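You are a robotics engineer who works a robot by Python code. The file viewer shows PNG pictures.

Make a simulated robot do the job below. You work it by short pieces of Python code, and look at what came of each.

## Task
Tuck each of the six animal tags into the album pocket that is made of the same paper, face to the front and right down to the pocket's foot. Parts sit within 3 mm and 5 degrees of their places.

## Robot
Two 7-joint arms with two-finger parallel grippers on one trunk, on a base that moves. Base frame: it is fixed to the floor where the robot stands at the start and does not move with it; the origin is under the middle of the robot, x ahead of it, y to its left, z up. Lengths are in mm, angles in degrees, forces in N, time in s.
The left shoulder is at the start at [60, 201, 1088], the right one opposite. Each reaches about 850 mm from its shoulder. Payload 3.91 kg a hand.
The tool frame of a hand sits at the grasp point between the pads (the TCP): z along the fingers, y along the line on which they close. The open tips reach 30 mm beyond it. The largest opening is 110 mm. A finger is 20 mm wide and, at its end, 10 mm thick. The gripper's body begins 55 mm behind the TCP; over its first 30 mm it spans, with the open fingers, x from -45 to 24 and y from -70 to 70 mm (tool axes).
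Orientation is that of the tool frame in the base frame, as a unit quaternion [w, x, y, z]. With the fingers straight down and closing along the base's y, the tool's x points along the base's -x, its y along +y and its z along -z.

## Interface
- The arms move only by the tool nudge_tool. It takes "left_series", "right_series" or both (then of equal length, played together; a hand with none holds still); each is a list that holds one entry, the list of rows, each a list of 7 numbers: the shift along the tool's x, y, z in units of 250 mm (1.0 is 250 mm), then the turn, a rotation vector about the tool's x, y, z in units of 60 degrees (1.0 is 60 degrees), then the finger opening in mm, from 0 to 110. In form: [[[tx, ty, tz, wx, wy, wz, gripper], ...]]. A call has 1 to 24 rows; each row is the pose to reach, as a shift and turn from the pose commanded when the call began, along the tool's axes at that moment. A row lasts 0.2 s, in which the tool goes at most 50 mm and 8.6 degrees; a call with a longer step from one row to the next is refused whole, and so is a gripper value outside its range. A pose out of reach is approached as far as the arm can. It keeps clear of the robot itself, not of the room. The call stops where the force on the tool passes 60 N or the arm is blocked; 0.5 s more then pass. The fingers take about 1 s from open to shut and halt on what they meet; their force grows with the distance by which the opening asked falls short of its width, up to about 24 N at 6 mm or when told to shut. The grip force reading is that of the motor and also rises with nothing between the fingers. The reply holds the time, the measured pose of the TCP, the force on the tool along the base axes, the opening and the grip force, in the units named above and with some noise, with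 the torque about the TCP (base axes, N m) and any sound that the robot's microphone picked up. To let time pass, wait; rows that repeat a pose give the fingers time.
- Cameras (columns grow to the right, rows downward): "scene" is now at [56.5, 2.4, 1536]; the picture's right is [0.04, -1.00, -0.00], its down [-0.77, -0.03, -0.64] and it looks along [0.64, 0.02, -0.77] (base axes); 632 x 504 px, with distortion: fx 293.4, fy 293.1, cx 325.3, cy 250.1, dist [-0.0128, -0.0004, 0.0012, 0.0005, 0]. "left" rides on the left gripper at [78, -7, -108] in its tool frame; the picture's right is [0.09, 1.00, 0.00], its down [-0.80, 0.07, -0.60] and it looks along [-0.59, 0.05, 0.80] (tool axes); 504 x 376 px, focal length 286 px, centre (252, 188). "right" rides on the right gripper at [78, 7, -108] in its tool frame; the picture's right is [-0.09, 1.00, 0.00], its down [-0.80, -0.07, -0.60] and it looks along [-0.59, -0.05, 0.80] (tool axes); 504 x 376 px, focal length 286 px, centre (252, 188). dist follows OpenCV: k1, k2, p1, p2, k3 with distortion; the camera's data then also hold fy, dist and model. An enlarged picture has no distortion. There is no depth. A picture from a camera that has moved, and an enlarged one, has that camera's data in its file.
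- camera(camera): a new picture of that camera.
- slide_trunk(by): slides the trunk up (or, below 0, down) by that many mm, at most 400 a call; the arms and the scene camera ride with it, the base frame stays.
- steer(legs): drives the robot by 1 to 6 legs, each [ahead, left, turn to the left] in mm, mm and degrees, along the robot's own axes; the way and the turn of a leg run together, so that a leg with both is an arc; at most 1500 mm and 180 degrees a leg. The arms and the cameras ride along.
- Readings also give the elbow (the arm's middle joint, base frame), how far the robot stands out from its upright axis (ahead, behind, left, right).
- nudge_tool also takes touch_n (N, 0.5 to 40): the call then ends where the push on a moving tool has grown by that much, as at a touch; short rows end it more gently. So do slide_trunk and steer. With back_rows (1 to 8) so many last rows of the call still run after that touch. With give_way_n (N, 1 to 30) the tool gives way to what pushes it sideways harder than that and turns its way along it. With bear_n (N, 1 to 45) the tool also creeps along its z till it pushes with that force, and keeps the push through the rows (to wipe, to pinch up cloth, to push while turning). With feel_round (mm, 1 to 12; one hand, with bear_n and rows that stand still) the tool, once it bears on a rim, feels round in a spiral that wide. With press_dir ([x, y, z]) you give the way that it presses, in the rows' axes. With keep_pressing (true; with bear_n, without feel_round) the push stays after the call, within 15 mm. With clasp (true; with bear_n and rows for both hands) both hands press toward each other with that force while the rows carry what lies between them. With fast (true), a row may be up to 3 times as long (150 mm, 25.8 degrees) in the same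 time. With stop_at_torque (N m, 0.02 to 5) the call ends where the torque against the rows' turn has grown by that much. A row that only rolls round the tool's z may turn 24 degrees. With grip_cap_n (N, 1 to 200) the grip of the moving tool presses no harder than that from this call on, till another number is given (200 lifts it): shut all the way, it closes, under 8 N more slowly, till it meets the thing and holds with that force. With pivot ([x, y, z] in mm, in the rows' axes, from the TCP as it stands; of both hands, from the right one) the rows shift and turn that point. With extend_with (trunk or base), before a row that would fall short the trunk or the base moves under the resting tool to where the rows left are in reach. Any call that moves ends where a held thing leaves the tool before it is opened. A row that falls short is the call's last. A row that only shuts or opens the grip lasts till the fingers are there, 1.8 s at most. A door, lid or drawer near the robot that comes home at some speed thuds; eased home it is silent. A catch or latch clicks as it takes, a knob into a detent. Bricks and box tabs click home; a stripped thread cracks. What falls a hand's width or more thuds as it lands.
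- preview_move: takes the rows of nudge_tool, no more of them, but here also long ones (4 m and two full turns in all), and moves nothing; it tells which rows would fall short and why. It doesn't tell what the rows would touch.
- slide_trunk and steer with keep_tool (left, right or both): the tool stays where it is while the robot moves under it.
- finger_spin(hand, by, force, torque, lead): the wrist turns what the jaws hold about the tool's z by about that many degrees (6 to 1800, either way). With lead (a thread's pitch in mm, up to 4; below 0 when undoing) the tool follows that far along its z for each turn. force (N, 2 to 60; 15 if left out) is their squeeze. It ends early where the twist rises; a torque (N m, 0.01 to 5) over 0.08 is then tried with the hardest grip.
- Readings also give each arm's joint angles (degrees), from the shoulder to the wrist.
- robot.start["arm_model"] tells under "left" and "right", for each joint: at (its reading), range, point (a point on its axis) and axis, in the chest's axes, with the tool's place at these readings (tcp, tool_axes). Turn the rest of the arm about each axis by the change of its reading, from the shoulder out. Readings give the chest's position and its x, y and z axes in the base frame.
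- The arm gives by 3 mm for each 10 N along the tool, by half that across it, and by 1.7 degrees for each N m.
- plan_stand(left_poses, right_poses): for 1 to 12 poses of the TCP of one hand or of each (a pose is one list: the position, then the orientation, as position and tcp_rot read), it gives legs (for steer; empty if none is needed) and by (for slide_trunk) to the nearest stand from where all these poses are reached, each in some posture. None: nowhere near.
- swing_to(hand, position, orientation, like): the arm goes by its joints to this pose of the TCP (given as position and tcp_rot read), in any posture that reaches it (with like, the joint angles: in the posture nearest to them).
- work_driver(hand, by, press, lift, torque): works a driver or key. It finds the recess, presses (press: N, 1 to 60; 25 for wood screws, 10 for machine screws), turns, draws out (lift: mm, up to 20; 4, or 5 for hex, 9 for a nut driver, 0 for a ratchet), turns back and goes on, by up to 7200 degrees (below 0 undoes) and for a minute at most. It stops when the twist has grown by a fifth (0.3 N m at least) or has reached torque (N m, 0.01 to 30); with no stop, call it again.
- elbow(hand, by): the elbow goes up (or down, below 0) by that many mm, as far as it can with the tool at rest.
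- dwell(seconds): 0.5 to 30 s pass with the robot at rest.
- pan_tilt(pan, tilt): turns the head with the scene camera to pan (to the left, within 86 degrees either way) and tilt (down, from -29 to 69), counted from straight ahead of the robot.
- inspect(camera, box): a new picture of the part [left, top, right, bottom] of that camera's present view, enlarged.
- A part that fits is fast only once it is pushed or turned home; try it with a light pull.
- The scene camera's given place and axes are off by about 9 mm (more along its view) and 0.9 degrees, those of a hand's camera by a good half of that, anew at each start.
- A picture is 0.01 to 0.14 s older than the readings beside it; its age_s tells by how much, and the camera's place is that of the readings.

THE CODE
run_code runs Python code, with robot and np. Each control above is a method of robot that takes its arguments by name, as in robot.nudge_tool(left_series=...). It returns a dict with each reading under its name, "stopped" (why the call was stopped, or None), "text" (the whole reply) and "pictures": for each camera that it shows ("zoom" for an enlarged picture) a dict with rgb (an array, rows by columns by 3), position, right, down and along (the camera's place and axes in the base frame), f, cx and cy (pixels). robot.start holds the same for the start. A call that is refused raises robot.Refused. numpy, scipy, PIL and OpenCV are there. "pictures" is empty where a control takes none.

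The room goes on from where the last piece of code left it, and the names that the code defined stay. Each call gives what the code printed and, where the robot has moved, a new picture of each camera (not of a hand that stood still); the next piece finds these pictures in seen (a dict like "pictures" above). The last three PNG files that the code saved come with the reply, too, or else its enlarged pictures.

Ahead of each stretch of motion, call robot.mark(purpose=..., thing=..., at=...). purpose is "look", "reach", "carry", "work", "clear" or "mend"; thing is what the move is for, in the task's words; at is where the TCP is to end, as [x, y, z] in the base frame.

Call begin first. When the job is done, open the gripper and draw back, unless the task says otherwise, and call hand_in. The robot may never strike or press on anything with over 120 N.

Request:
begin()

```text
The code runs in /workdir/runs/start0.
clock: 0.0
left_position: [307.2, 29.8, 1199.4]
left_tcp_rot: [0.0, 0.001, 1.0, 0.001]
left_ft_force: [-0.1, -0.1, 1.7]
left_torque: [0.0, -0.04, 0.03]
left_width: 109.7
left_finger_force: 0.0
left_joint angles: [-45.6, 11.5, 2.3, 95.8, -13.8, 88.0, 50.3]
left_elbow: [109.0, 268.8, 1414.6]
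right_position: [347.7, -277.4, 1180.5]
right_tcp_rot: [-0.001, 0.0, 1.0, 0.001]
right_ft_force: [0.2, 0.8, 0.1]
right_torque: [-0.01, 0.03, 0.02]
right_width: 109.9
right_finger_force: 0.1
right_joint angles: [12.2, -3.9, 17.2, 99.4, -18.9, 86.3, 6.5]
right_elbow: [38.2, -311.2, 1407.1]
trunk travel left (down, up): [-532.0, 58.0]
robot x, y, heading: [-0.6, 0.5, -0.0]
stands out: [393.0, 287.0, 341.0, 377.0]
chest position: [1.4, -1.8, 1088.2]
chest axes: [[1.0, 0.0, -0.001], [0.0, 1.0, 0.0005], [0.001, -0.0005, 1.0]]
head pan, tilt: [2.0, 50.1]
at 0 s; pictures: scene, right, left
```

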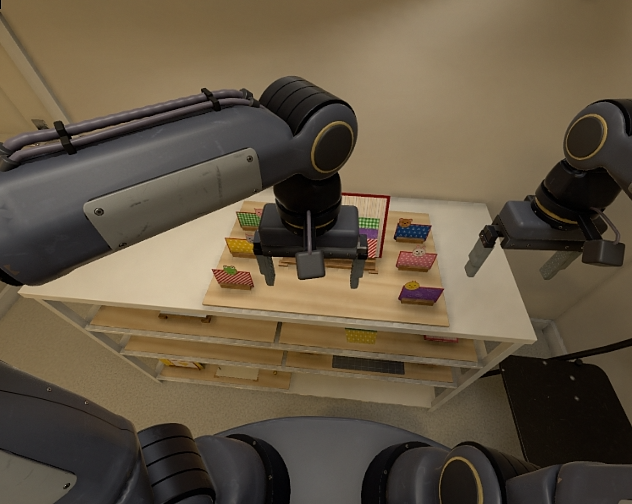

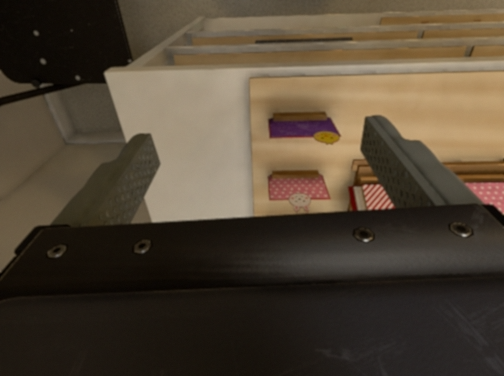

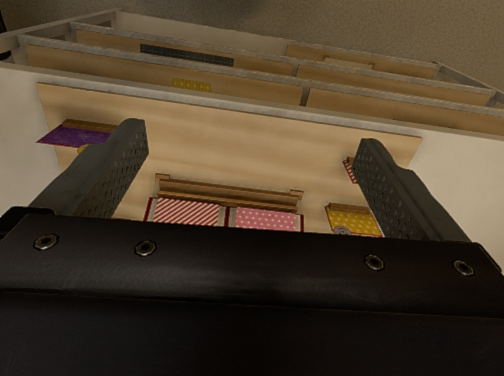

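```python
from PIL import Image
import cv2, json
s=robot.start
for k,v in s.items():
    if k not in('pictures','text'): print(k,v)
for k,p in s['pictures'].items():
    print(k,{a:b for a,b in p.items() if a!='rgb'})
a=robot.inspect(camera='scene',box=[190,180,330,320])
print(a['text'])
b=robot.inspect(camera='scene',box=[325,180,465,320])
print({k:v for k,v in b['pictures']['zoom'].items() if k!='rgb'}, b['pictures']['zoom']['rgb'].shape)
```

```text
stopped None
clock 0.0
left_position [307.2, 29.8, 1199.4]
left_tcp_rot [0.0, 0.001, 1.0, 0.001]
left_ft_force [-0.1, -0.1, 1.7]
left_torque [0.0, -0.04, 0.03]
left_width 109.7
left_finger_force 0.0
left_joint angles [-45.6, 11.5, 2.3, 95.8, -13.8, 88.0, 50.3]
left_elbow [109.0, 268.8, 1414.6]
right_position [347.7, -277.4, 1180.5]
right_tcp_rot [-0.001, 0.0, 1.0, 0.001]
right_ft_force [0.2, 0.8, 0.1]
right_torque [-0.01, 0.03, 0.02]
right_width 109.9
right_finger_force 0.1
right_joint angles [12.2, -3.9, 17.2, 99.4, -18.9, 86.3, 6.5]
right_elbow [38.2, -311.2, 1407.1]
trunk travel left (down, up) [-532.0, 58.0]
robot x, y, heading [-0.6, 0.5, -0.0]
stands out [393.0, 287.0, 341.0, 377.0]
chest position [1.4, -1.8, 1088.2]
chest axes [[1.0, 0.0, -0.001], [0.0, 1.0, 0.0005], [0.001, -0.0005, 1.0]]
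head pan, tilt [2.0, 50.1]
arm_model {'left': {'at': [-45.6, 11.45, 2.32, 95.77, -13.75, 88.02, 50.25], 'range': [[-129.0, 129.0], [-84.0, 118.0], [-147.0, 147.0], [2.0, 152.0], [-164.0, 164.0], [-115.0, 115.0], [-172.0, 172.0]], 'point': [[59.1, 146.7, -151.0], [58.9, 201.9, 0.2], [72.9, 222.5, 98.5], [105.5, 270.6, 327.8], [169.3, 193.9, 324.5], [304.9, 30.9, 317.4], [305.0, 30.8, 247.4]], 'axis': [[-0.0009, 0.3433, 0.9392], [0.7147, 0.6572, -0.2395], [-0.138, -0.2033, -0.9694], [0.7419, 0.6272, -0.2371], [-0.639, 0.7685, 0.0335], [0.7689, 0.6394, 0.0005], [-0.0011, 0.0006, 1.0]], 'slides': [False, False, False, False, False, False, False], 'tcp': [305.1, 30.8, 112.4], 'tool_axes': [[-1.0, 0.0, -0.0011], [0.0, 1.0, -0.0005], [0.0011, -0.0006, -1.0]]}, 'right': {'at': [12.21, -3.85, 17.17, 99.39, -18.85, 86.28, 6.48], 'range': [[-129.0, 129.0], [-84.0, 118.0], [-147.0, 147.0], [2.0, 152.0], [-164.0, 164.0], [-115.0, 115.0], [-172.0, 172.0]], 'point': [[59.1, -145.8, -150.8], [58.9, -200.9, 0.4], [52.2, -234.2, 95.9], [36.4, -311.9, 318.8], [135.4, -300.6, 312.5], [345.8, -276.8, 298.9], [345.9, -276.8, 228.9]], 'axis': [[0.0009, 0.3425, -0.9395], [0.2112, 0.9183, 0.3349], [-0.0666, -0.3283, 0.9422], [-0.0861, 0.9427, 0.3224], [0.9916, 0.1125, -0.0639], [-0.1127, 0.9936, -0.0001], [0.001, 0.0, -1.0]], 'slides': [False, False, False, False, False, False, False], 'tcp': [346.0, -276.8, 93.9], 'tool_axes': [[-1.0, 0.0001, -0.001], [0.0001, 1.0, 0.0], [0.001, 0.0, -1.0]]}}
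scene {'position': array([  56.5,    2.4, 1536. ]), 'right': array([ 3.570e-02, -9.994e-01, -5.000e-04]), 'down': array([-0.7679, -0.0271, -0.6401]), 'along': array([ 0.6396,  0.0232, -0.7683]), 'f': 293.4, 'cx': 325.3, 'cy': 250.1, 'fy': 293.1, 'dist': array([-0.0128, -0.0004,  0.0012,  0.0005,  0.    ]), 'model': 'radial', 'age_s': 0.033}
right {'position': array([ 271.5, -271.4, 1288.2]), 'right': array([0.0879, 0.9961, 0.002 ]), 'down': array([ 0.8004, -0.0719,  0.5951]), 'along': array([ 0.593 , -0.0508, -0.8036]), 'f': 286.0, 'cx': 252.0, 'cy': 188.0, 'age_s': 0.039}
left {'position': array([ 232.4,   22.6, 1306.7]), 'right': array([-0.0879,  0.9961,  0.001 ]), 'down': array([0.8011, 0.0701, 0.5944]), 'along': array([ 0.592 ,  0.053 , -0.8042]), 'f': 286.0, 'cx': 252.0, 'cy': 188.0, 'age_s': 0.027}
3.58 times; it has an f, cx and cy of its own
{'position': array([  56.5,    2.4, 1536. ]), 'right': array([ 3.570e-02, -9.994e-01, -5.000e-04]), 'down': array([-0.7679, -0.0271, -0.6401]), 'along': array([ 0.6396,  0.0232, -0.7683]), 'f': 1052.5, 'cx': 65.1, 'cy': 252.9, 'age_s': 0.033} (504, 632, 3)
at 0 s; pictures: 002_zoom.png, 003_zoom.png
```

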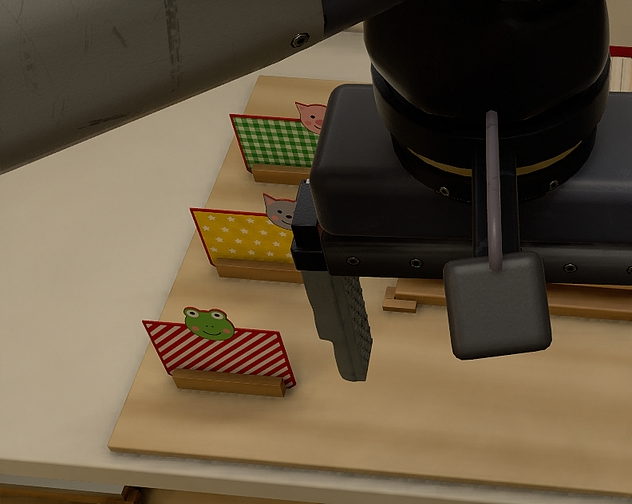

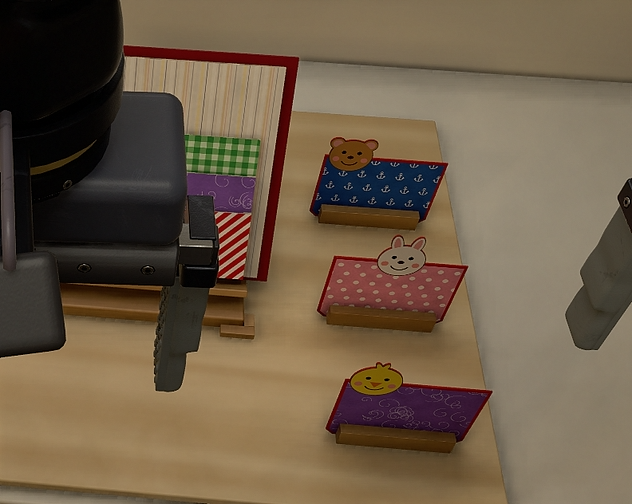

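```python
import pickle, os
from scipy.spatial.transform import Rotation as Rot
PICS={}
def zoom(cam,box,name=None,save=False):
    r=robot.inspect(camera=cam,box=[int(v) for v in box]); p=r['pictures']['zoom']
    if name: PICS[name]=p
    if save: Image.fromarray(p['rgb']).save(name+'.png')
    return p
def ray(p,u,v):
    x=(u-p['cx'])/p['f']; y=(v-p['cy'])/p.get('fy',p['f'])
    if 'dist' in p:
        K=np.array([[p['f'],0,p['cx']],[0,p['fy'],p['cy']],[0,0,1]])
        x,y=cv2.undistortPoints(np.array([[[u,v]]],float),K,np.array(p['dist']))[0,0]
    d=x*np.array(p['right'])+y*np.array(p['down'])+np.array(p['along'])
    return np.array(p['position'],float),d/np.linalg.norm(d)
def tri(*obs):
    A=np.zeros((3,3));b=np.zeros(3);rs=[ray(*o) for o in obs]
    for o,d in rs:
        M=np.eye(3)-np.outer(d,d);A+=M;b+=M@o
    X=np.linalg.solve(A,b)
    return X,[round(float(np.linalg.norm(np.cross(X-o,d))),1) for o,d in rs]
def onplane(p,u,v,P,n):
    o,d=ray(p,u,v);n=np.array(n,float);return o+d*((np.array(P)-o)@n)/(d@n)
def proj(p,X):
    d=np.array(X)-p['position'];z=d@p['along']
    return np.array([p['cx']+p['f']*(d@p['right'])/z,p['cy']+p.get('fy',p['f'])*(d@p['down'])/z]).T
np.set_printoptions(precision=2,suppress=True)
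PICS['s0L']=a['pictures']['zoom'];PICS['s0R']=b['pictures']['zoom']
p=zoom('right',[240,95,400,215],'r0');print(p['rgb'].shape,p['f'])
p=zoom('left',[130,140,320,260],'l0');print(p['f'])
p=zoom('scene',[370,235,470,315],'s0');print(p['f'])
```

```text
(376, 504, 3) 896.1
758.6
1841.5
at 0 s; pictures: 004_zoom.png, 005_zoom.png, 006_zoom.png
```

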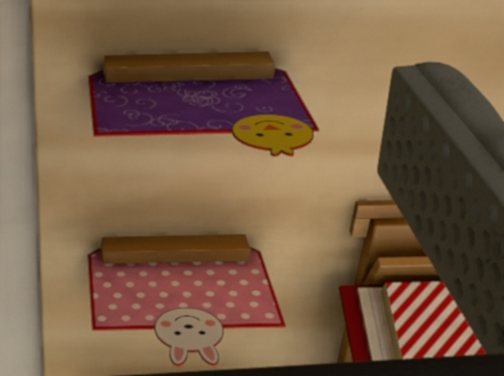

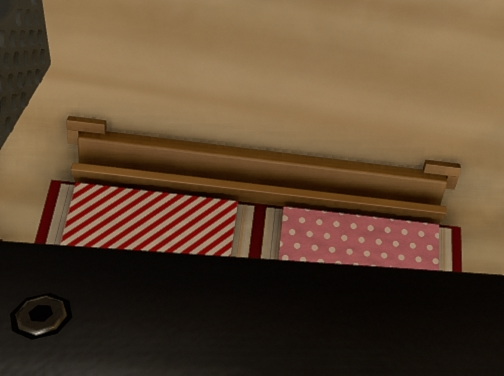

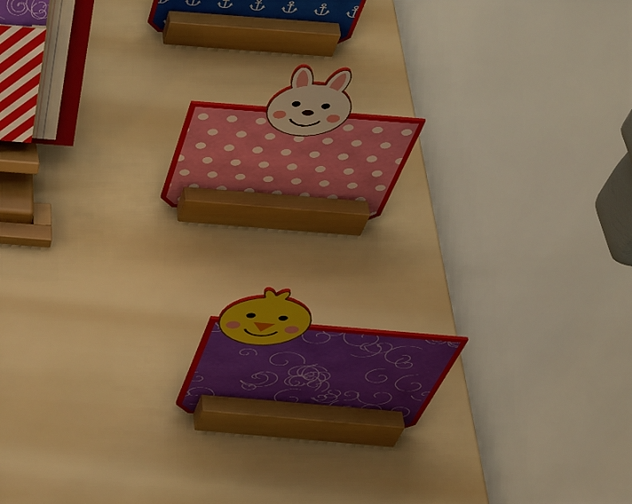

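```python
S,R,L=PICS['s0'],PICS['r0'],PICS['l0']
for n,o in dict(purL=((S,211,316),(R,319,130)),purR=((S,467,337),(R,95,134)),pinkL=((S,192,101),(R,285,325)),pinkR=((S,425,119),(R,93,328)),
  chicknose=((S,264,327),(R,272,128)),bunnose=((S,308,112),(R,188,326)),
  holdFL=((S,194,431),(R,271,52)),holdFR=((S,394,446),(R,106,55)),
  purLow=((S,177,404),(R,285,70)),purLowR=((S,416,423),(R,89,76)),
  easelR=((S,51,241),(R,355,206),(L,67,122)),
  pockR=((S,33,143),(R,384,283),(L,75,183)),
  coverR=((S,74,146),(R,339,286),(L,51,180)),
  ).items():
    print(n,*tri(*o))
```

```text
purL [ 447.95 -169.43  946.35] [2.2, 2.2]
purR [ 440.08 -262.97  949.16] [2.2, 2.2]
pinkL [ 551.94 -175.71  947.8 ] [1.3, 1.3]
pinkR [ 542.63 -268.68  951.37] [1.3, 1.3]
chicknose [ 445.09 -189.05  945.36] [2.9, 2.9]
bunnose [ 547.64 -222.71  948.27] [1.6, 1.6]
holdFL [ 440.47 -175.46  875.07] [3.5, 3.5]
holdFR [ 434.5  -254.17  877.51] [3.0, 3.0]
purLow [ 448.96 -169.    879.97] [2.6, 2.6]
purLowR [ 441.91 -262.88  883.31] [3.0, 3.0]
easelR [ 531.52 -125.1   877.85] [3.7, 1.2, 2.4]
pockR [ 560.61 -115.21  908.43] [2.8, 1.5, 1.4]
coverR [ 567.99 -134.97  898.17] [3.1, 1.7, 1.3]
at 0 s; pictures: none, as the robot has not moved
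```

```python
p=zoom('scene',[335,188,415,278],'s1');print(p['f'])
p=zoom('right',[335,150,415,215],'r1');print(p['f'])
p=zoom('left',[135,170,245,240],'l1');print(p['f'])
```

```text
1639.0
1654.3
1310.3
at 0 s; pictures: 007_zoom.png, 008_zoom.png, 009_zoom.png
```

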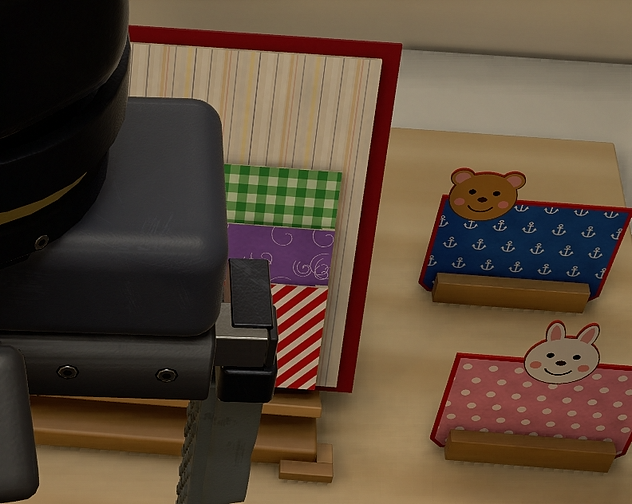

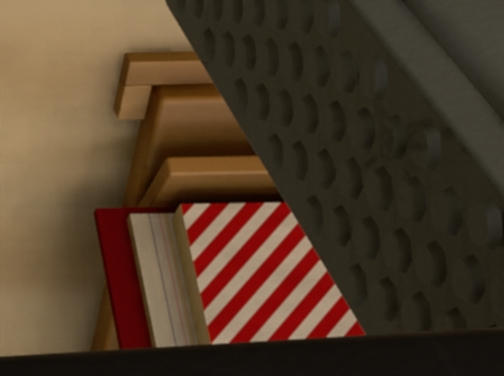

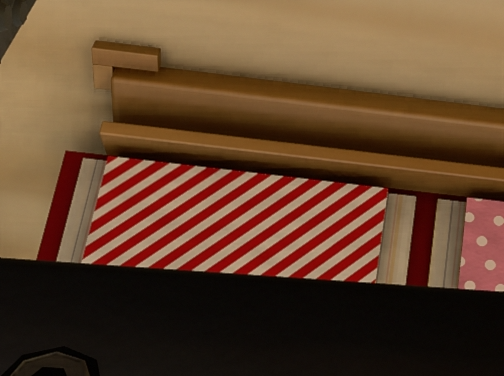

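```python
S1=PICS['s1']
pts=[onplane(L,u,v,[0,0,908.4],[0,0,1]) for u,v in[(75,183),(237,200),(283,206),(439,224)]]
for q in pts:print(q)
lat=pts[3]-pts[0];lat/=np.linalg.norm(lat);print(lat,np.degrees(np.arctan2(-lat[0],lat[1])))
c0=onplane(S1,353,393,[0,0,898],[0,0,1]);print(c0)
c1=onplane(S1,402,43,c0,lat);print(c1,c1-c0,np.linalg.norm(c1-c0),np.degrees(np.arctan2((c1-c0)[0],(c1-c0)[2])))
p0=onplane(S1,316,389,[0,0,908],[0,0,1])
for u,v in[(316,389),(328,287),(335,230),(342,172)]:print(onplane(S1,u,v,p0,lat))
SL=PICS['s0L'];SR=PICS['s0R']
for n,p,u,v in[('frogL',SL,142,320),('frogR',SL,280,332),('catL',SL,190,208),('pigL',SL,230,114),('bearL',SR,325,155),('bearR',SR,448,162)]:print(n,onplane(p,u,v,[0,0,948],[0,0,1]))
for u,v in[(19,294),(535,343),(487,204)]:print('table',onplane(s['pictures']['scene'],u,v,[0,0,865],[0,0,1]))
```

```text
[ 562.37 -115.14  908.4 ]
[567.74  -6.71 908.4 ]
[570.35  24.83 908.4 ]
[577.29 134.41 908.4 ]
[ 0.06  1.   -0.  ] -3.4218610454088694
[ 564.33 -135.35  898.  ]
[ 636.02 -139.64 1060.13] [ 71.68  -4.29 162.13] 177.3200806380197 23.85239038089206
[ 558.23 -115.35  908.  ]
[ 583.45 -116.85  954.53]
[ 596.16 -117.61  980.42]
[ 609.07 -118.39 1005.63]
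frogL [475.71 300.56 948.  ]
frogR [468.99 203.19 948.  ]
catL [580.46 294.07 948.  ]
pigL [684.49 287.86 948.  ]
bearL [ 653.59 -180.97  948.  ]
bearR [ 649.21 -276.3   948.  ]
table [433.73 840.81 865.  ]
table [ 346.9  -483.49  865.  ]
table [ 841.85 -525.98  865.  ]
at 0 s; pictures: none, as the robot has not moved
```

```python
from scipy.optimize import least_squares
AM=s['arm_model']
def fk(h,q):
    m=AM[h];T=np.eye(4);pts=[]
    for i in range(7):
        ax=np.array(m['axis'][i]);ax=ax/np.linalg.norm(ax);pt=np.array(m['point'][i])
        pts.append(T[:3,:3]@pt+T[:3,3])
        Ri=Rot.from_rotvec(ax*np.radians(q[i]-m['at'][i])).as_matrix()
        Ti=np.eye(4);Ti[:3,:3]=Ri;Ti[:3,3]=pt-Ri@pt;T=T@Ti
    return T[:3,:3]@np.array(m['tcp'])+T[:3,3],T[:3,:3]@np.array(m['tool_axes']).T,pts
def ik(h,P,Rm,chest,q0=None):
    m=AM[h];q0=np.array(m['at'] if q0 is None else q0);lo,hi=np.array(m['range']).T
    def f(q):
        p,r,_=fk(h,q);return np.r_[p+chest-P,Rot.from_matrix(r@Rm.T).as_rotvec()*300,(q-q0)*0.01]
    r=least_squares(f,np.clip(q0,lo+3.1,hi-3.1),bounds=(lo+3,hi-3));return r.x,np.linalg.norm(r.fun[:6])
def quat(Rm):
    q=Rot.from_matrix(Rm).as_quat();return [float(q[3]),*map(float,q[:3])]
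def rotm(q): return Rot.from_quat([*q[1:],q[0]]).as_matrix()
def toolR(side,yaw,lean,roll=0):
    # side +1: camera on +y side
    x=np.array([0,side,0.]);z=np.array([0,0,-1.]);R0=np.c_[x,np.cross(z,x),z]
    return Rot.from_euler('ZYX',[yaw,lean,roll],degrees=True).as_matrix()@R0
for chest in([1,-2,1088],[80,-2,1088],[80,-2,1140],[100,-2,1140]):
    print(chest)
    for h,side,P,lean in[('left',1,[472,252,985],0),('left',1,[680,212,985],0),('left',1,[620,-62,1075],16),('left',1,[640,-92,1125],16),('left',1,[640,105,1125],16),('right',-1,[630,78,1075],16),('right',-1,[650,105,1125],16)]:
        q,e=ik(h,np.array(P),toolR(side,-3.6,lean),np.array(chest));print(' ',h,P,q.round(0),round(e,1))
p=zoom('scene',[130,300,480,460],'sb')
p=zoom('right',[90,0,504,100],'rb')
```

```text
[1, -2, 1088]
  left [472, 252, 985] [  9.  29.  10.  98. -30.  57. -77.] 0.0
  left [680, 212, 985] [ -0.  67.   8.  30. -27.  86. -88.] 0.0
  left [620, -62, 1075] [-28.  79. -12.   8.  -0. 112. -68.] 40.9
  left [640, -92, 1125] [-30.  77. -11.   7.  -0. 112. -66.] 78.3
  left [640, 105, 1125] [-18.  66. -20.  18.  -0. 112. -84.] 38.7
  right [630, 78, 1075] [-27.  81.   4.   5. -14. 112. -59.] 51.2
  right [650, 105, 1125] [-29.  78.  24.   5. -33. 112. -56.] 87.8
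[80, -2, 1088]
  left [472, 252, 985] [  4.  18.   1. 115. -27.  50. -78.] 0.0
  left [680, 212, 985] [  4.  49.  13.  64. -32.  72. -78.] 0.0
  left [620, -62, 1075] [-27.  68.  14.  31. -21. 107. -58.] 0.0
  left [640, -92, 1125] [-34.  71. -10.  18.  -0. 112. -62.] 27.8
  left [640, 105, 1125] [-13.  54.  14.  39. -25. 110. -72.] 0.0
  right [630, 78, 1075] [-27.  74.  20.  19. -26. 111. -51.] 0.0
  right [650, 105, 1125] [-34.  73.  -8.  14.  -0. 112. -54.] 35.2
[80, -2, 1140]
  left [472, 252, 985] [ 12.  25.   8. 117. -35.  43. -71.] 0.0
  left [680, 212, 985] [  6.  54.  13.  67. -34.  66. -76.] 0.0
  left [620, -62, 1075] [-24.  69.  15.  38. -22.  99. -57.] 0.0
  left [640, -92, 1125] [-33.  77. -10.  14.  -0. 112. -63.] 10.1
  left [640, 105, 1125] [-10.  54.  14.  48. -25. 102. -70.] 0.0
  right [630, 78, 1075] [-24.  74.  22.  30. -27. 102. -49.] 0.0
  right [650, 105, 1125] [-32.  79.  -8.  10.  -0. 112. -54.] 18.6
[100, -2, 1140]
  left [472, 252, 985] [ 11.  22.   6. 121. -35.  41. -71.] 0.0
  left [680, 212, 985] [  7.  50.  14.  73. -35.  63. -74.] 0.0
  left [620, -62, 1075] [-23.  65.  17.  47. -23.  95. -54.] 0.0
  left [640, -92, 1125] [-30.  74.  11.  20. -19. 111. -58.] 0.0
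  left [640, 105, 1125] [ -9.  51.  15.  55. -25.  99. -68.] 0.0
  right [630, 78, 1075] [-22.  70.  24.  40. -28.  98. -45.] 0.0
  right [650, 105, 1125] [-33.  78.  -7.  13.  -1. 112. -53.] 5.6
at 0 s; pictures: 010_zoom.png, 011_zoom.png
```

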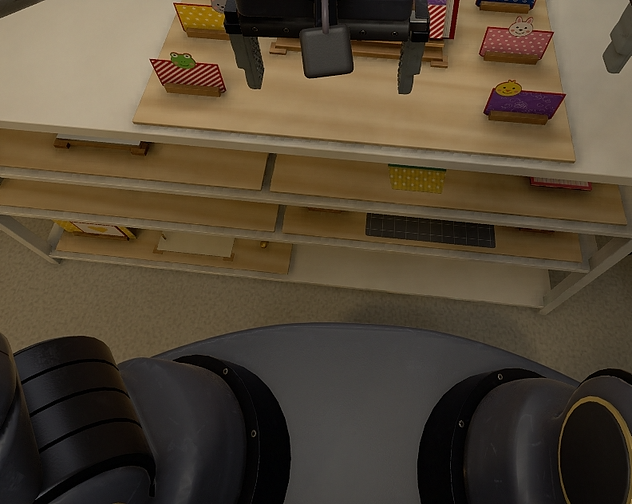

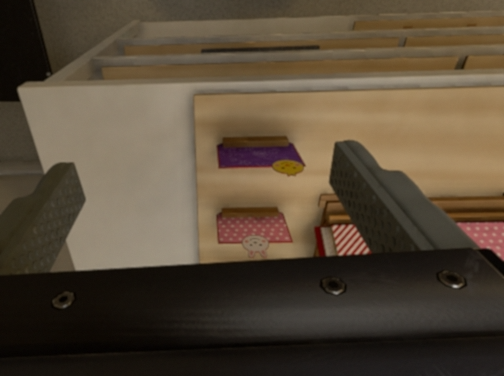

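```python
from scipy.spatial.transform import Slerp
ST=dict(s)
CMD={h:[np.array(s[h+'_position'],float),rotm(s[h+'_tcp_rot']),110.] for h in('left','right')}
def meas(h): return np.array(ST[h+'_position'],float),rotm(ST[h+'_tcp_rot'])
def upd(r,hs=('left','right')):
    global ST
    ST=r
    for h in hs:
        P,Rm=meas(h)
        print(h,'pos',P,'err',P-CMD[h][0],'rot err',np.degrees(Rot.from_matrix(Rm@CMD[h][1].T).as_rotvec()),'F',r[h+'_ft_force'],'T',r[h+'_torque'],'w',r[h+'_width'],r[h+'_finger_force'],'q',r[h+'_joint angles'])
    print('t',r['clock'],'stopped',r['stopped'],'chest',r['chest position'],*[l for l in r['text'].split('\n') if 'sound' in l or 'heard' in l])
def path(h,wps,vmax=40,wmax=7.5,blend=25,n=None,ease=True):
    """wps: list of (P,R,grip); corners are rounded; returns list of poses"""
    P0,R0,g0=CMD[h];Ps=[P0];Rs=[R0];gs=[g0]
    for P,Rm,g in wps:
        Ps.append(Ps[-1] if P is None else np.array(P,float));Rs.append(Rs[-1] if Rm is None else Rm);gs.append(gs[-1] if g is None else g)
    V=np.array([np.r_[P,np.degrees(Rot.from_matrix(R0.T@Rm).as_rotvec()),g] for P,Rm,g in zip(Ps,Rs,gs)])
    seg=np.array([max(np.linalg.norm(d[:3]),np.linalg.norm(d[3:6])*vmax/wmax,1e-3) for d in np.diff(V,axis=0)])
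    D=[V[0]]
    for i in range(1,len(V)-1):
        b=min(blend,seg[i-1]*.5,seg[i]*.5)
        A=V[i]+(V[i-1]-V[i])*b/seg[i-1];B=V[i]+(V[i+1]-V[i])*b/seg[i]
        for t in np.linspace(0,1,12):D.append((1-t)**2*A+2*t*(1-t)*V[i]+t*t*B)
    D.append(V[-1]);D=np.array(D)
    sl=np.r_[0,np.cumsum([max(np.linalg.norm(d[:3]),np.linalg.norm(d[3:6])*vmax/wmax,1e-6) for d in np.diff(D,axis=0)])]
    if n is None:n=max(1,int(np.ceil(sl[-1]/vmax+(2 if ease else 0))))
    w=np.ones(n)
    if ease and n>=3:
        w=np.minimum(np.minimum(np.arange(1,n+1),np.arange(n,0,-1))/3,1)
    t=np.cumsum(w)/w.sum()*sl[-1]
    O=np.array([np.interp(t,sl,D[:,k]) for k in range(7)]).T
    return [(o[:3],R0@Rot.from_rotvec(np.radians(o[3:6])).as_matrix(),o[6]) for o in O]
def rows(h,poses):
    P0,R0,_=CMD[h]
    return [[*map(float,R0.T@(P-P0)/250),*map(float,np.degrees(Rot.from_matrix(R0.T@Rm).as_rotvec())/60),float(np.clip(g,0,110))] for P,Rm,g in poses]
def run(plans,**kw):
    r=robot.nudge_tool(**{h+'_series':[rows(h,p)] for h,p in plans.items()},**kw)
    for h,p in plans.items(): CMD[h]=[np.array(p[-1][0]),p[-1][1],p[-1][2]]
    upd(r,tuple(plans))
    if r['stopped']:
        for h in plans: CMD[h][0]=meas(h)[0]
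    return r
def go(h,wps,vmax=40,wmax=7.5,blend=25,n=None,ease=True,**kw): return run({h:path(h,wps,vmax,wmax,blend,n,ease)},**kw)
def prev(h,wps,**kw):
    r=robot.preview_move(**{h+'_series':[rows(h,path(h,wps,**kw))]});print(r['text'])
def mark(p,t,at): robot.mark(purpose=p,thing=t,at=[round(float(v),1) for v in at])
tgt=[465,185,1140]
mark('reach','frog tag',tgt)
r=go('left',[(tgt,toolR(1,-3.8,0),30)])
print(r['text'])
```

```text
left pos [ 463.1  184.6 1139.6] err [-1.9 -0.4 -0.4] rot err [-0.48  0.18  0.24] F [0.0, 0.2, 0.3] T [-0.03, 0.0, -0.01] w 28.8 0.1 q [-13.1, 19.7, 1.6, 85.3, -19.8, 80.8, -74.7]
t 4.3 stopped None chest [1.7, -1.5, 1088.2]
clock: 4.3
left_position: [463.1, 184.6, 1139.6]
left_tcp_rot: [0.002, 0.729, 0.685, -0.004]
left_ft_force: [0.0, 0.2, 0.3]
left_torque: [-0.03, 0.0, -0.01]
left_width: 28.8
left_finger_force: 0.1
left_joint angles: [-13.1, 19.7, 1.6, 85.3, -19.8, 80.8, -74.7]
left_elbow: [171.3, 286.9, 1396.2]
right_position: [347.8, -277.0, 1180.3]
right_tcp_rot: [-0.001, 0.0, 1.0, 0.001]
right_ft_force: [0.1, 0.5, 0.3]
right_torque: [-0.01, 0.03, -0.02]
right_width: 109.9
right_finger_force: 0.1
right_joint angles: [12.2, -3.9, 17.2, 99.4, -18.8, 86.3, 6.5]
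right_elbow: [36.1, -309.2, 1406.4]
left joints allow a turn about the tool's z of: [100.0, -310.0]
trunk travel left (down, up): [-532.0, 58.0]
robot x, y, heading: [-0.6, 0.5, -0.0]
stands out: [521.0, 287.0, 356.0, 376.0]
chest position: [1.7, -1.5, 1088.2]
chest axes: [[1.0, 0.0, -0.0013], [0.0, 1.0, 0.0002], [0.0013, -0.0002, 1.0]]
head pan, tilt: [2.0, 50.1]
at 4 s; pictures: scene, left
```

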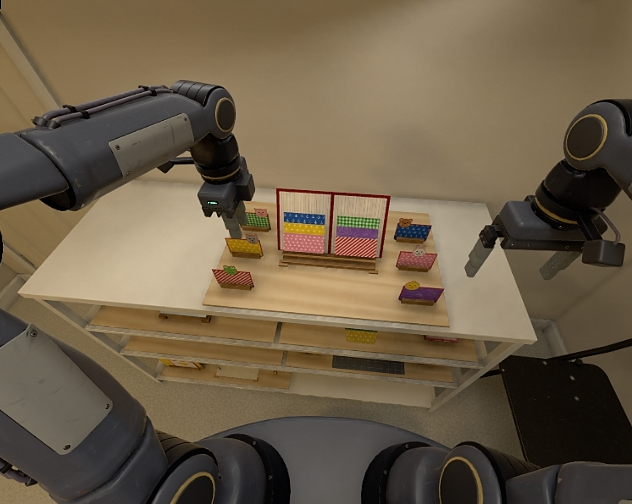

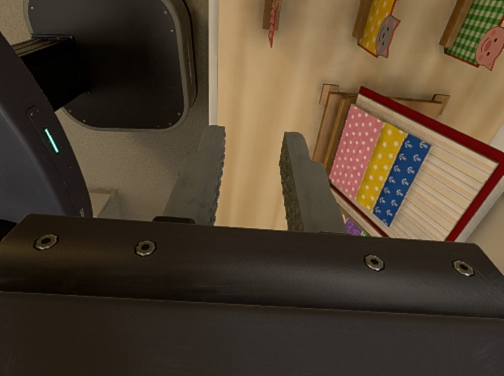

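```python
PICS['L1']=seen['left'];PICS['S1f']=seen['scene']
p=zoom('scene',[270,183,400,283],'s2');print(p['f'])
p=zoom('left',[335,80,445,160],'l2');print(p['f'])
p=zoom('left',[310,70,504,245],'l3');print(p['f'])
```

```text
1423.7
1310.3
614.4
at 4 s; pictures: 014_zoom.png, 015_zoom.png, 016_zoom.png
```

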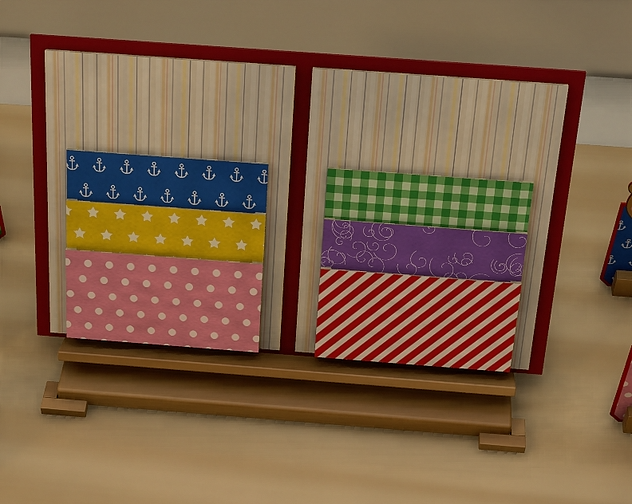

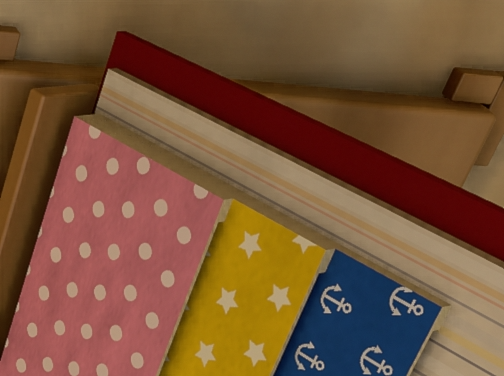

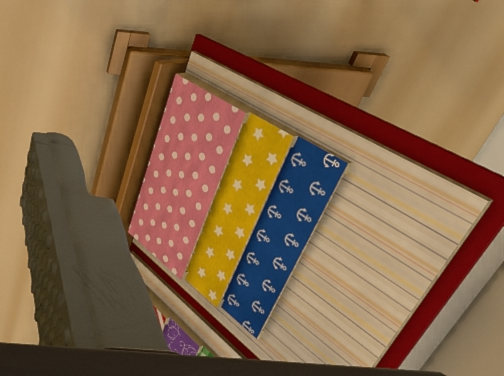

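```python
p=zoom('left',[230,0,320,66],'l4');print(p['f'])
p=zoom('left',[345,0,504,100],'l5');print(p['f'])
p=zoom('scene',[185,195,305,295],'s3');print(p['f'])
for u,v in[(195,60),(193,90),(150,130)]:
    for z in(100,200,300):print(u,v,onplane(PICS['L1'],u,v,[0,0,z],[0,0,1]))
for u,v in[(209,20),(209,120)]:print(onplane(PICS['L1'],u,v,[0,0,865],[0,0,1]))
print(robot.plan_stand(left_poses=[[640,-92,1125,*quat(toolR(1,-3.6,20))],[680,212,985,*quat(toolR(1,-3.6,0))]],right_poses=[[650,105,1125,*quat(toolR(-1,-3.6,20))]])['text'])
```

```text
1601.5
906.5
1472.9
195 60 [253.09  -1.36 100.  ]
195 60 [271.45  21.6  200.  ]
195 60 [289.8   44.56 300.  ]
193 90 [ 234.93 -113.93  100.  ]
193 90 [254.87 -81.17 200.  ]
193 90 [274.81 -48.4  300.  ]
150 130 [  31.12 -293.16  100.  ]
150 130 [  68.81 -244.78  200.  ]
150 130 [ 106.51 -196.4   300.  ]
[413.74 218.37 865.  ]
[406.15  94.95 865.  ]
legs: None
by: None
at 4 s; pictures: scene, 017_zoom.png, 018_zoom.png, 019_zoom.png
```

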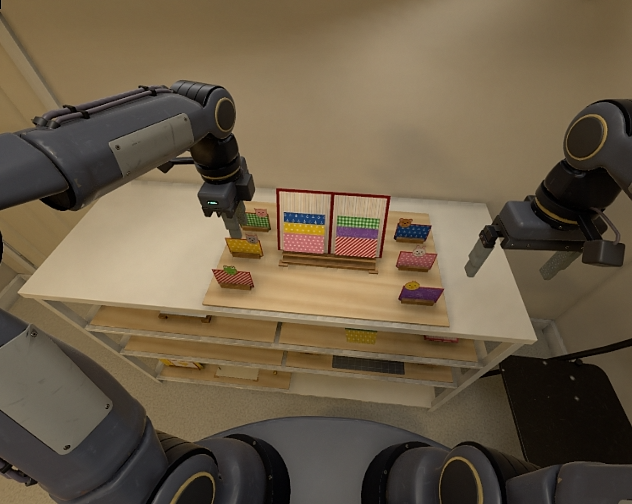

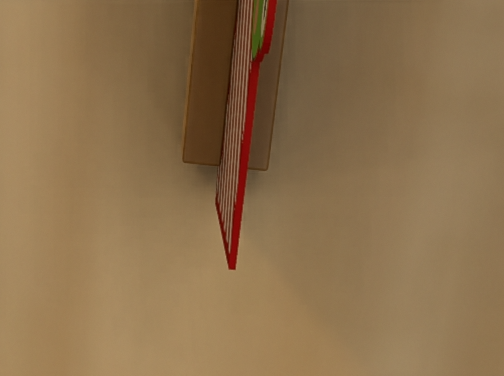

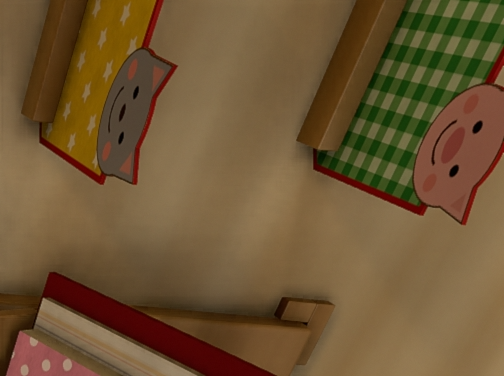

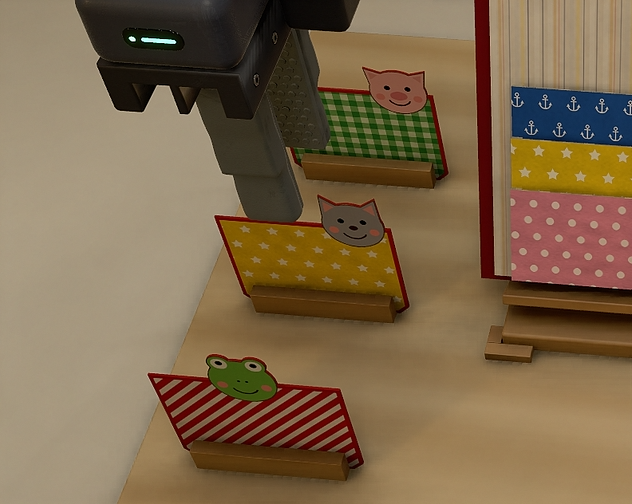

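```python
CAMOF={'s0':'scene','s1':'scene','s2':'scene','s3':'scene','s0L':'scene','s0R':'scene','r0':'right','r1':'right','l0':'left','l1':'left','l2':'left','l3':'left','l4':'left','l5':'left'}
# album frame: u to the left, v up the slope, w out of the page (toward the robot); origin on the page plane, spine, pockets' lower edge
par0=dict(ax=577,ay=10,az=903,yaw=-3.6,lean=24,uo=125,ui=16,v1=54,dv=28,t=3.3,pu=135,pi=5,pv=167,pv0=0,cu=144,cv=175,cv0=-2,cw=-3)
def aframe(a):
    Rm=Rot.from_euler('ZY',[a['yaw'],a['lean']],degrees=True).as_matrix()
    return np.array([a['ax'],a['ay'],a['az']]),np.c_[Rm[:,1],Rm[:,2],-Rm[:,0]]
def apt(a,n):
    k,sd,e=n.split('_');sg=1 if sd=='L' else -1
    if k[0]=='m':
        i=int(k[1]);x=[sg*a['u'+e],a['v1']+i*a['dv'],(3-i)*a['t']]
    elif k=='b':x=[sg*a['u'+e],0,3*a['t']]
    elif k=='pt':x=[sg*a['pu' if e=='o' else 'pi'],a['pv'],0]
    elif k=='pb':x=[sg*a['pu' if e=='o' else 'pi'],a['pv0'],0]
    elif k=='ct':x=[sg*a['cu'],a['cv'],a['cw']]
    elif k=='cb':x=[sg*a['cu'],a['cv0'],a['cw']]
    O,M=aframe(a);return O+M@np.array(x)
OBS=[]
def add(pic,**kw):
    for n,(u,v) in kw.items():OBS.append((pic,n,u,v))
add('s2',ct_L_o=(30,35),ct_R_o=(586,71),cb_L_o=(37,335),cb_R_o=(543,375),pt_L_o=(45,50),pt_L_i=(295,66),pt_R_i=(313,67),pt_R_o=(569,84),
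 m2_L_o=(66,151),m2_L_i=(269,164),m1_L_o=(66,200),m1_L_i=(266,214),m0_L_o=(65,250),m0_L_i=(263,264),b_L_o=(66,338),b_L_i=(258,352),
 m2_R_i=(328,168),m2_R_o=(533,182),m1_R_i=(324,219),m1_R_o=(528,233),m0_R_i=(320,269),m0_R_o=(522,283),b_R_i=(315,357),b_R_o=(511,372))
add('l2',b_L_o=(75,118),m0_L_o=(224,198),m1_L_o=(326,249),m2_L_o=(442,307),pb_L_o=(109,70),cb_L_o=(117,36))
add('l3',b_L_i=(127,235),m0_L_i=(181,283),m1_L_i=(216,310),m2_L_i=(258,339),pt_L_o=(490,202))
add('l0',b_R_o=(75,183),b_R_i=(237,200),b_L_i=(283,206),b_L_o=(439,224),cb_R_o=(51,180),cb_L_o=(461,227))
add('r1',b_R_o=(181,204),cb_R_o=(95,210),pb_R_o=(134,213))
add('s0',purL=(211,316),purR=(467,337),pinkL=(192,101),pinkR=(425,119),bunnose=(308,112),purLow=(177,404),purLowR=(416,423))
add('r0',purL=(319,130),purR=(95,134),pinkL=(285,325),pinkR=(93,328),bunnose=(188,326),purLow=(285,70),purLowR=(89,76))
add('s3',frogR=(341,390),frogLowR=(364,462),catR=(392,229),catLowR=(410,306),pigR=(434,95),pigLowR=(449,175),pigEarR=(425,71),catEarR=(374,198),catEarL=(318,195),pigEyeR=(408,89),pigEyeL=(386,88))
add('l4',frogR=(232,269),frogLowR=(216,204))
add('l5',catR=(103,184),catLowR=(40,141),pigR=(423,215),pigLowR=(314,168),pigEarR=(465,224),catEarR=(136,184),catEarL=(177,65),pigEyeR=(454,171),pigEyeL=(477,127))
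CORR={c:np.zeros(6) for c in('scene','left','right')}
def cp(name,corr=None):
    p=PICS[name];c=(corr or CORR)[CAMOF[name]];M=np.c_[p['right'],p['down'],p['along']]
    M2=M@Rot.from_rotvec(np.radians(c[3:])).as_matrix()
    q=dict(p);q.update(position=p['position']+M@c[:3],right=M2[:,0],down=M2[:,1],along=M2[:,2]);return q
def BA(verbose=True):
    global A,CORR,PT
    free=sorted({n for _,n,_,_ in OBS if '_' not in n})
    X0=[tri(*[(PICS[p],u,v) for p,m,u,v in OBS if m==n])[0] for n in free]
    keys=list(par0);x0=np.r_[[par0[k] for k in keys],np.zeros(18),np.ravel(X0)]
    def un(x):
        a=dict(zip(keys,x));k=len(keys);c={n:x[k+6*i:k+6*i+6] for i,n in enumerate(('scene','left','right'))}
        return a,c,dict(zip(free,x[k+18:].reshape(-1,3)))
    def f(x):
        a,c,pt=un(x);cs={p:cp(p,c) for p in {o[0] for o in OBS}};r=[]
        for p,n,u,v in OBS:r+=list((proj(cs[p],pt[n] if n in pt else apt(a,n))-[u,v])/1.2)
        for n in c:r+=list(c[n]/(np.array([5,5,8,.5,.5,.5])*(1 if n=='scene' else .55)))
        return np.array(r)
    r=least_squares(f,x0);A,CORR,PT=un(r.x);sd=np.sqrt(np.diag(np.linalg.inv(r.jac.T@r.jac)))
    if verbose:
        print({k:(round(float(A[k]),2),round(float(sd[i]),2)) for i,k in enumerate(keys)});print(CORR);print(PT)
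        e=r.fun[:2*len(OBS)].reshape(-1,2)*1.2;print('rms',np.sqrt((e**2).mean()),[(o[:2],x.round(1)) for o,x in zip(OBS,e) if np.abs(x).max()>2.5])
BA()
```

```text
{'ax': (585.18, 1.22), 'ay': (5.72, 0.66), 'az': (899.06, 3.64), 'yaw': (-3.57, 0.24), 'lean': (25.1, 0.43), 'uo': (126.49, 0.9), 'ui': (15.82, 0.23), 'v1': (53.84, 0.59), 'dv': (28.01, 0.28), 't': (2.94, 0.27), 'pu': (137.69, 1.01), 'pi': (4.74, 0.45), 'pv': (163.48, 1.33), 'pv0': (-1.69, 0.71), 'cu': (146.15, 1.04), 'cv': (169.99, 1.41), 'cv0': (-5.5, 0.53), 'cw': (-3.4, 0.92)}
{'scene': array([ 1.44, -1.11, 11.07,  0.28,  0.25, -0.11]), 'left': array([-1.04,  3.17,  5.31,  0.1 , -0.29,  0.08]), 'right': array([-3.91,  2.8 ,  3.55, -0.07, -0.4 , -0.18])}
{'bunnose': array([ 560.56, -228.69,  938.73]), 'catEarL': array([588.7 , 228.59, 963.7 ]), 'catEarR': array([586.65, 198.77, 964.4 ]), 'catLowR': array([586.12, 194.14, 875.06]), 'catR': array([587.12, 193.48, 939.89]), 'frogLowR': array([481.01, 200.11, 875.26]), 'frogR': array([481.27, 199.8 , 939.32]), 'pigEarR': array([689.76, 189.45, 960.5 ]), 'pigEyeL': array([688.86, 213.56, 948.01]), 'pigEyeR': array([689.37, 201.28, 946.72]), 'pigLowR': array([691.19, 187.65, 874.42]), 'pigR': array([690.41, 187.25, 941.3 ]), 'pinkL': array([ 563.73, -180.9 ,  939.58]), 'pinkR': array([ 557.03, -275.84,  940.24]), 'purL': array([ 457.38, -174.31,  939.35]), 'purLow': array([ 458.35, -174.4 ,  872.83]), 'purLowR': array([ 452.17, -269.47,  874.56]), 'purR': array([ 450.8 , -269.26,  940.12])}
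rms 0.6584600502548659 []
at 4 s; pictures: none, as the robot has not moved
```

```python
O,M=aframe(A)
def tagpose(u,v,w,tilt=0,spin=0,dyaw=0):
    # tag frame: origin middle of lower edge, axes (left, up, front); tilt>0 leans it off the page
    O,M=aframe(A)
    return O+M@np.array([u,v,w]),M@Rot.from_euler('YXZ',[dyaw,tilt,spin],degrees=True).as_matrix()
def grasp_rel(side,hu,tip,roll):
    # tool pose in the tag frame
    x=np.array([side,0,0.]);z=np.array([0,-1.,0]);R0=Rot.from_euler('z',-side*roll,degrees=True).as_matrix()@np.c_[x,np.cross(z,x),z]
    return np.array([hu,tip,0])-30*R0[:,2],R0
for chest in([86,-2,1088],[86,-2,1140]):
  for roll in(0,15,25,35):
    print(chest,roll)
    for h,side,u,hu,v,tilt in[('left',1,-71,-29,120,3),('right',-1,71,29,120,3),('left',1,71,-29,92,10),('left',1,-71,0,64,10),('right',-1,71,0,64,10)]:
        P,T=tagpose(u,v,5,tilt);g,G=grasp_rel(side,hu,75,roll)
        q,e=ik(h,P+T@g,T@G,np.array(chest));print(' ',h,(P+T@g).round(),q.round(0),round(e,1))
for dy in(100,150,200,250):
  for roll in(0,20):
    for h,side,u,hu,v,tilt in[('left',1,-71,-29,120,3),('right',-1,71,29,120,3)]:
        P,T=tagpose(u,v,5,tilt);g,G=grasp_rel(side,hu,75,roll)
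        q,e=ik(h,P+T@g,T@G,np.array([86-side*dy*.06,-side*dy,1140]));print(dy,roll,h,q.round(0),round(e,1))
p=zoom('left',[150,105,360,245],'lf');CAMOF['lf']='left'
p=zoom('scene',[150,130,280,245],'sf');CAMOF['sf']='scene'
```

```text
[86, -2, 1088] 0
Traceback (most recent call last):
  File "code11", line 16, in <module>
    q,e=ik(h,P+T@g,T@G,np.array(chest));print(' ',h,(P+T@g).round(),q.round(0),round(e,1))
        ~~^^^^^^^^^^^^^^^^^^^^^^^^^^^^^
  File "code6", line 16, in ik
    r=least_squares(f,np.clip(q0,lo+3.1,hi-3.1),bounds=(lo+3,hi-3));return r.x,np.linalg.norm(r.fun[:6])
  File "code6", line 15, in f
    p,r,_=fk(h,q);return np.r_[p+chest-P,Rot.from_matrix(r@Rm.T).as_rotvec()*300,(q-q0)*0.01]
                                         ~~~~~~~~~~~~~~~^^^^^^^^
ValueError: Non-positive determinant (left-handed or null coordinate frame) in rotation matrix 0: [[-0.06 -1.   -0.  ]
 [-0.92  0.06  0.38]
 [ 0.38 -0.02  0.93]].
at 4 s; pictures: none, as the robot has not moved
```

```python
def aframe(a):
    Rm=Rot.from_euler('ZY',[a['yaw'],a['lean']],degrees=True).as_matrix()
    return np.array([a['ax'],a['ay'],a['az']]),np.c_[-Rm[:,1],Rm[:,2],-Rm[:,0]]
def aloc(a,n):
    k,sd,e=n.split('_');sg=-1 if sd=='L' else 1
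    if k[0]=='m':
        i=int(k[1]);x=[sg*a['u'+e],a['v1']+i*a['dv'],(3-i)*a['t']]
    elif k=='b':x=[sg*a['u'+e],0,3*a['t']]
    elif k=='pt':x=[sg*a['pu' if e=='o' else 'pi'],a['pv'],0]
    elif k=='pb':x=[sg*a['pu' if e=='o' else 'pi'],a['pv0'],0]
    elif k=='ct':x=[sg*a['cu'],a['cv'],a['cw']]
    elif k=='cb':x=[sg*a['cu'],a['cv0'],a['cw']]
    return np.array(x)
def apt(a,n):
    O,M=aframe(a);return O+M@aloc(a,n)
def grasp_rel(side,hu,tip,roll):
    # tool pose in the tag frame (right, up, front); side +1 = left hand, camera and wrist to the left
    x=np.array([-side,0,0.]);z=np.array([0,-1.,0]);R0=Rot.from_euler('z',side*roll,degrees=True).as_matrix()@np.c_[x,np.cross(z,x),z]
    return np.array([hu,tip,0])-30*R0[:,2],R0
for chest in([86,-2,1088],[86,-2,1140]):
  for roll in(0,15,25,35):
    print(chest,roll)
    for h,side,u,hu,v,tilt in[('left',1,71,29,120,3),('right',-1,-71,-29,120,3),('left',1,-71,29,92,10),('left',1,71,0,64,10),('right',-1,-71,0,64,10)]:
        P,T=tagpose(u,v,5,tilt);g,G=grasp_rel(side,hu,75,roll)
        q,e=ik(h,P+T@g,T@G,np.array(chest));print(' ',h,(P+T@g).round(),q.round(0),round(e,1))
for dy in(100,150,200,250):
  for roll in(0,20):
    for h,side,u,hu,v,tilt in[('left',1,71,29,120,3),('right',-1,-71,-29,120,3)]:
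        P,T=tagpose(u,v,5,tilt);g,G=grasp_rel(side,hu,75,roll)
        q,e=ik(h,P+T@g,T@G,np.array([86-side*dy*.06,-side*dy,1140]));print(dy,roll,h,q.round(0),round(e,1))
p=zoom('left',[150,105,360,245],'lf');CAMOF['lf']='left'
p=zoom('scene',[150,130,280,245],'sf');CAMOF['sf']='scene'
```

```text
[86, -2, 1088] 0
  left [ 665.  -99. 1107.] [-32.  73.  -7.  18.  -0. 112. -61.] 53.1
  right [ 677.  100. 1107.] [-31.  75.  -5.  15.  -0. 112. -54.] 57.3
  left [ 650.   44. 1086.] [-17.  60.  14.  39. -24. 105. -66.] 0.0
  left [ 631.  -68. 1061.] [-27.  70.  13.  31. -21. 105. -58.] 0.0
  right [ 639.   73. 1061.] [-26.  73.  21.  24. -27. 107. -50.] 0.0
[86, -2, 1088] 15
  left [ 665.  -92. 1106.] [-26.  75.   6.  12.  -0. 112. -58.] 25.7
  right [ 676.   92. 1106.] [-25.  77.   8.   7.  -0. 112. -52.] 25.3
  left [ 650.   52. 1085.] [ -8.  55.  20.  46. -16.  97. -66.] 0.0
  left [ 631.  -60. 1060.] [-18.  63.  21.  44. -16.  92. -57.] 0.0
  right [ 639.   66. 1060.] [-15.  64.  29.  43. -22.  91. -47.] 0.0
[86, -2, 1088] 25
  left [ 664.  -87. 1105.] [-22.  77.  15.   8.  -0. 112. -57.] 6.7
  right [ 675.   88. 1105.] [-22.  78.  28.   5. -12. 110. -50.] 4.8
  left [ 650.   56. 1083.] [ -2.  54.  25.  51. -10.  92. -67.] 0.0
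  left [ 631.  -56. 1058.] [-11.  60.  26.  52. -11.  84. -58.] 0.0
  right [ 638.   61. 1058.] [ -8.  61.  34.  53. -18.  81. -48.] 0.0
[86, -2, 1088] 35
  left [ 664.  -82. 1102.] [-15.  70.  26.  24.  -1.  99. -56.] 0.0
  right [ 674.   83. 1102.] [-12.  69.  34.  28.  -9.  93. -49.] 0.0
  left [ 649.   61. 1081.] [  5.  53.  29.  55.  -5.  87. -70.] 0.0
  left [ 630.  -51. 1055.] [ -4.  58.  32.  58.  -7.  76. -60.] 0.0
  right [ 637.   56. 1055.] [ -0.  59.  39.  61. -14.  71. -51.] 0.0
[86, -2, 1140] 0
  left [ 665.  -99. 1107.] [-31.  80.  -7.  14.  -0. 112. -62.] 37.3
  right [ 677.  100. 1107.] [-29.  81.  -5.  10.  -0. 112. -55.] 42.4
  left [ 650.   44. 1086.] [-14.  61.  15.  46. -25.  97. -65.] 0.0
  left [ 631.  -68. 1061.] [-24.  71.  14.  38. -23.  97. -57.] 0.0
  right [ 639.   73. 1061.] [-23.  74.  22.  33. -28.  99. -49.] 0.0
[86, -2, 1140] 15
  left [ 665.  -92. 1106.] [-25.  81.   6.   8.  -0. 112. -60.] 11.7
  right [ 676.   92. 1106.] [-23.  83.  25.   5. -18. 111. -53.] 12.9
  left [ 650.   52. 1085.] [ -5.  57.  21.  52. -17.  90. -67.] 0.0
  left [ 631.  -60. 1060.] [-15.  65.  22.  49. -17.  85. -57.] 0.0
  right [ 639.   66. 1060.] [-12.  66.  29.  49. -24.  84. -48.] 0.0
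[86, -2, 1140] 25
  left [ 664.  -87. 1105.] [-19.  77.  20.  16.  -5. 104. -59.] 0.0
  right [ 675.   88. 1105.] [-17.  77.  29.  18. -13. 100. -51.] 0.0
  left [ 650.   56. 1083.] [  1.  56.  25.  56. -12.  85. -69.] 0.0
  left [ 631.  -56. 1058.] [ -8.  63.  27.  56. -14.  77. -59.] 0.0
  right [ 638.   61. 1058.] [ -5.  64.  34.  57. -20.  74. -49.] 0.0
[86, -2, 1140] 35
  left [ 664.  -82. 1102.] [-12.  71.  27.  33.  -3.  92. -59.] 0.0
  right [ 674.   83. 1102.] [ -9.  71.  35.  36. -11.  86. -51.] 0.0
  left [ 649.   61. 1081.] [  8.  56.  30.  59.  -7.  81. -72.] 0.0
  left [ 630.  -51. 1055.] [ -1.  62.  33.  62. -10.  71. -62.] 0.0
  right [ 637.   56. 1055.] [  2.  63.  39.  64. -17.  65. -52.] 0.0
100 0 left [-25.  73. -12.  22.  -0. 112. -72.] 15.7
100 0 right [-23.  73. -10.  21.  -0. 112. -64.] 12.5
100 20 left [-11.  69.  20.  27. -11. 106. -65.] 0.0
100 20 right [ -7.  67.  30.  34. -17. 100. -56.] 0.0
150 0 left [-21.  70. -15.  24.  -0. 112. -77.] 8.6
150 0 right [-20.  70. -12.  25.  -1. 112. -69.] 2.3
150 20 left [ -6.  66.  20.  31. -12. 106. -69.] 0.0
150 20 right [ -1.  63.  31.  40. -18.  99. -59.] 0.0
200 0 left [-18.  68. -18.  26.  -0. 112. -82.] 4.1
200 0 right [ -8.  65.  22.  32. -29. 112. -65.] 0.0
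200 20 left [ -2.  64.  20.  32. -13. 107. -73.] 0.0
200 20 right [  4.  60.  31.  43. -19. 100. -63.] 0.0
250 0 left [-15.  66. -21.  27.  -0. 112. -88.] 2.0
250 0 right [ -2.  61.  22.  37. -31. 110. -68.] 0.0
250 20 left [  2.  63.  19.  30. -14. 110. -78.] 0.0
250 20 right [  9.  57.  31.  44. -19. 102. -67.] 0.0
at 4 s; pictures: 022_zoom.png, 023_zoom.png
```

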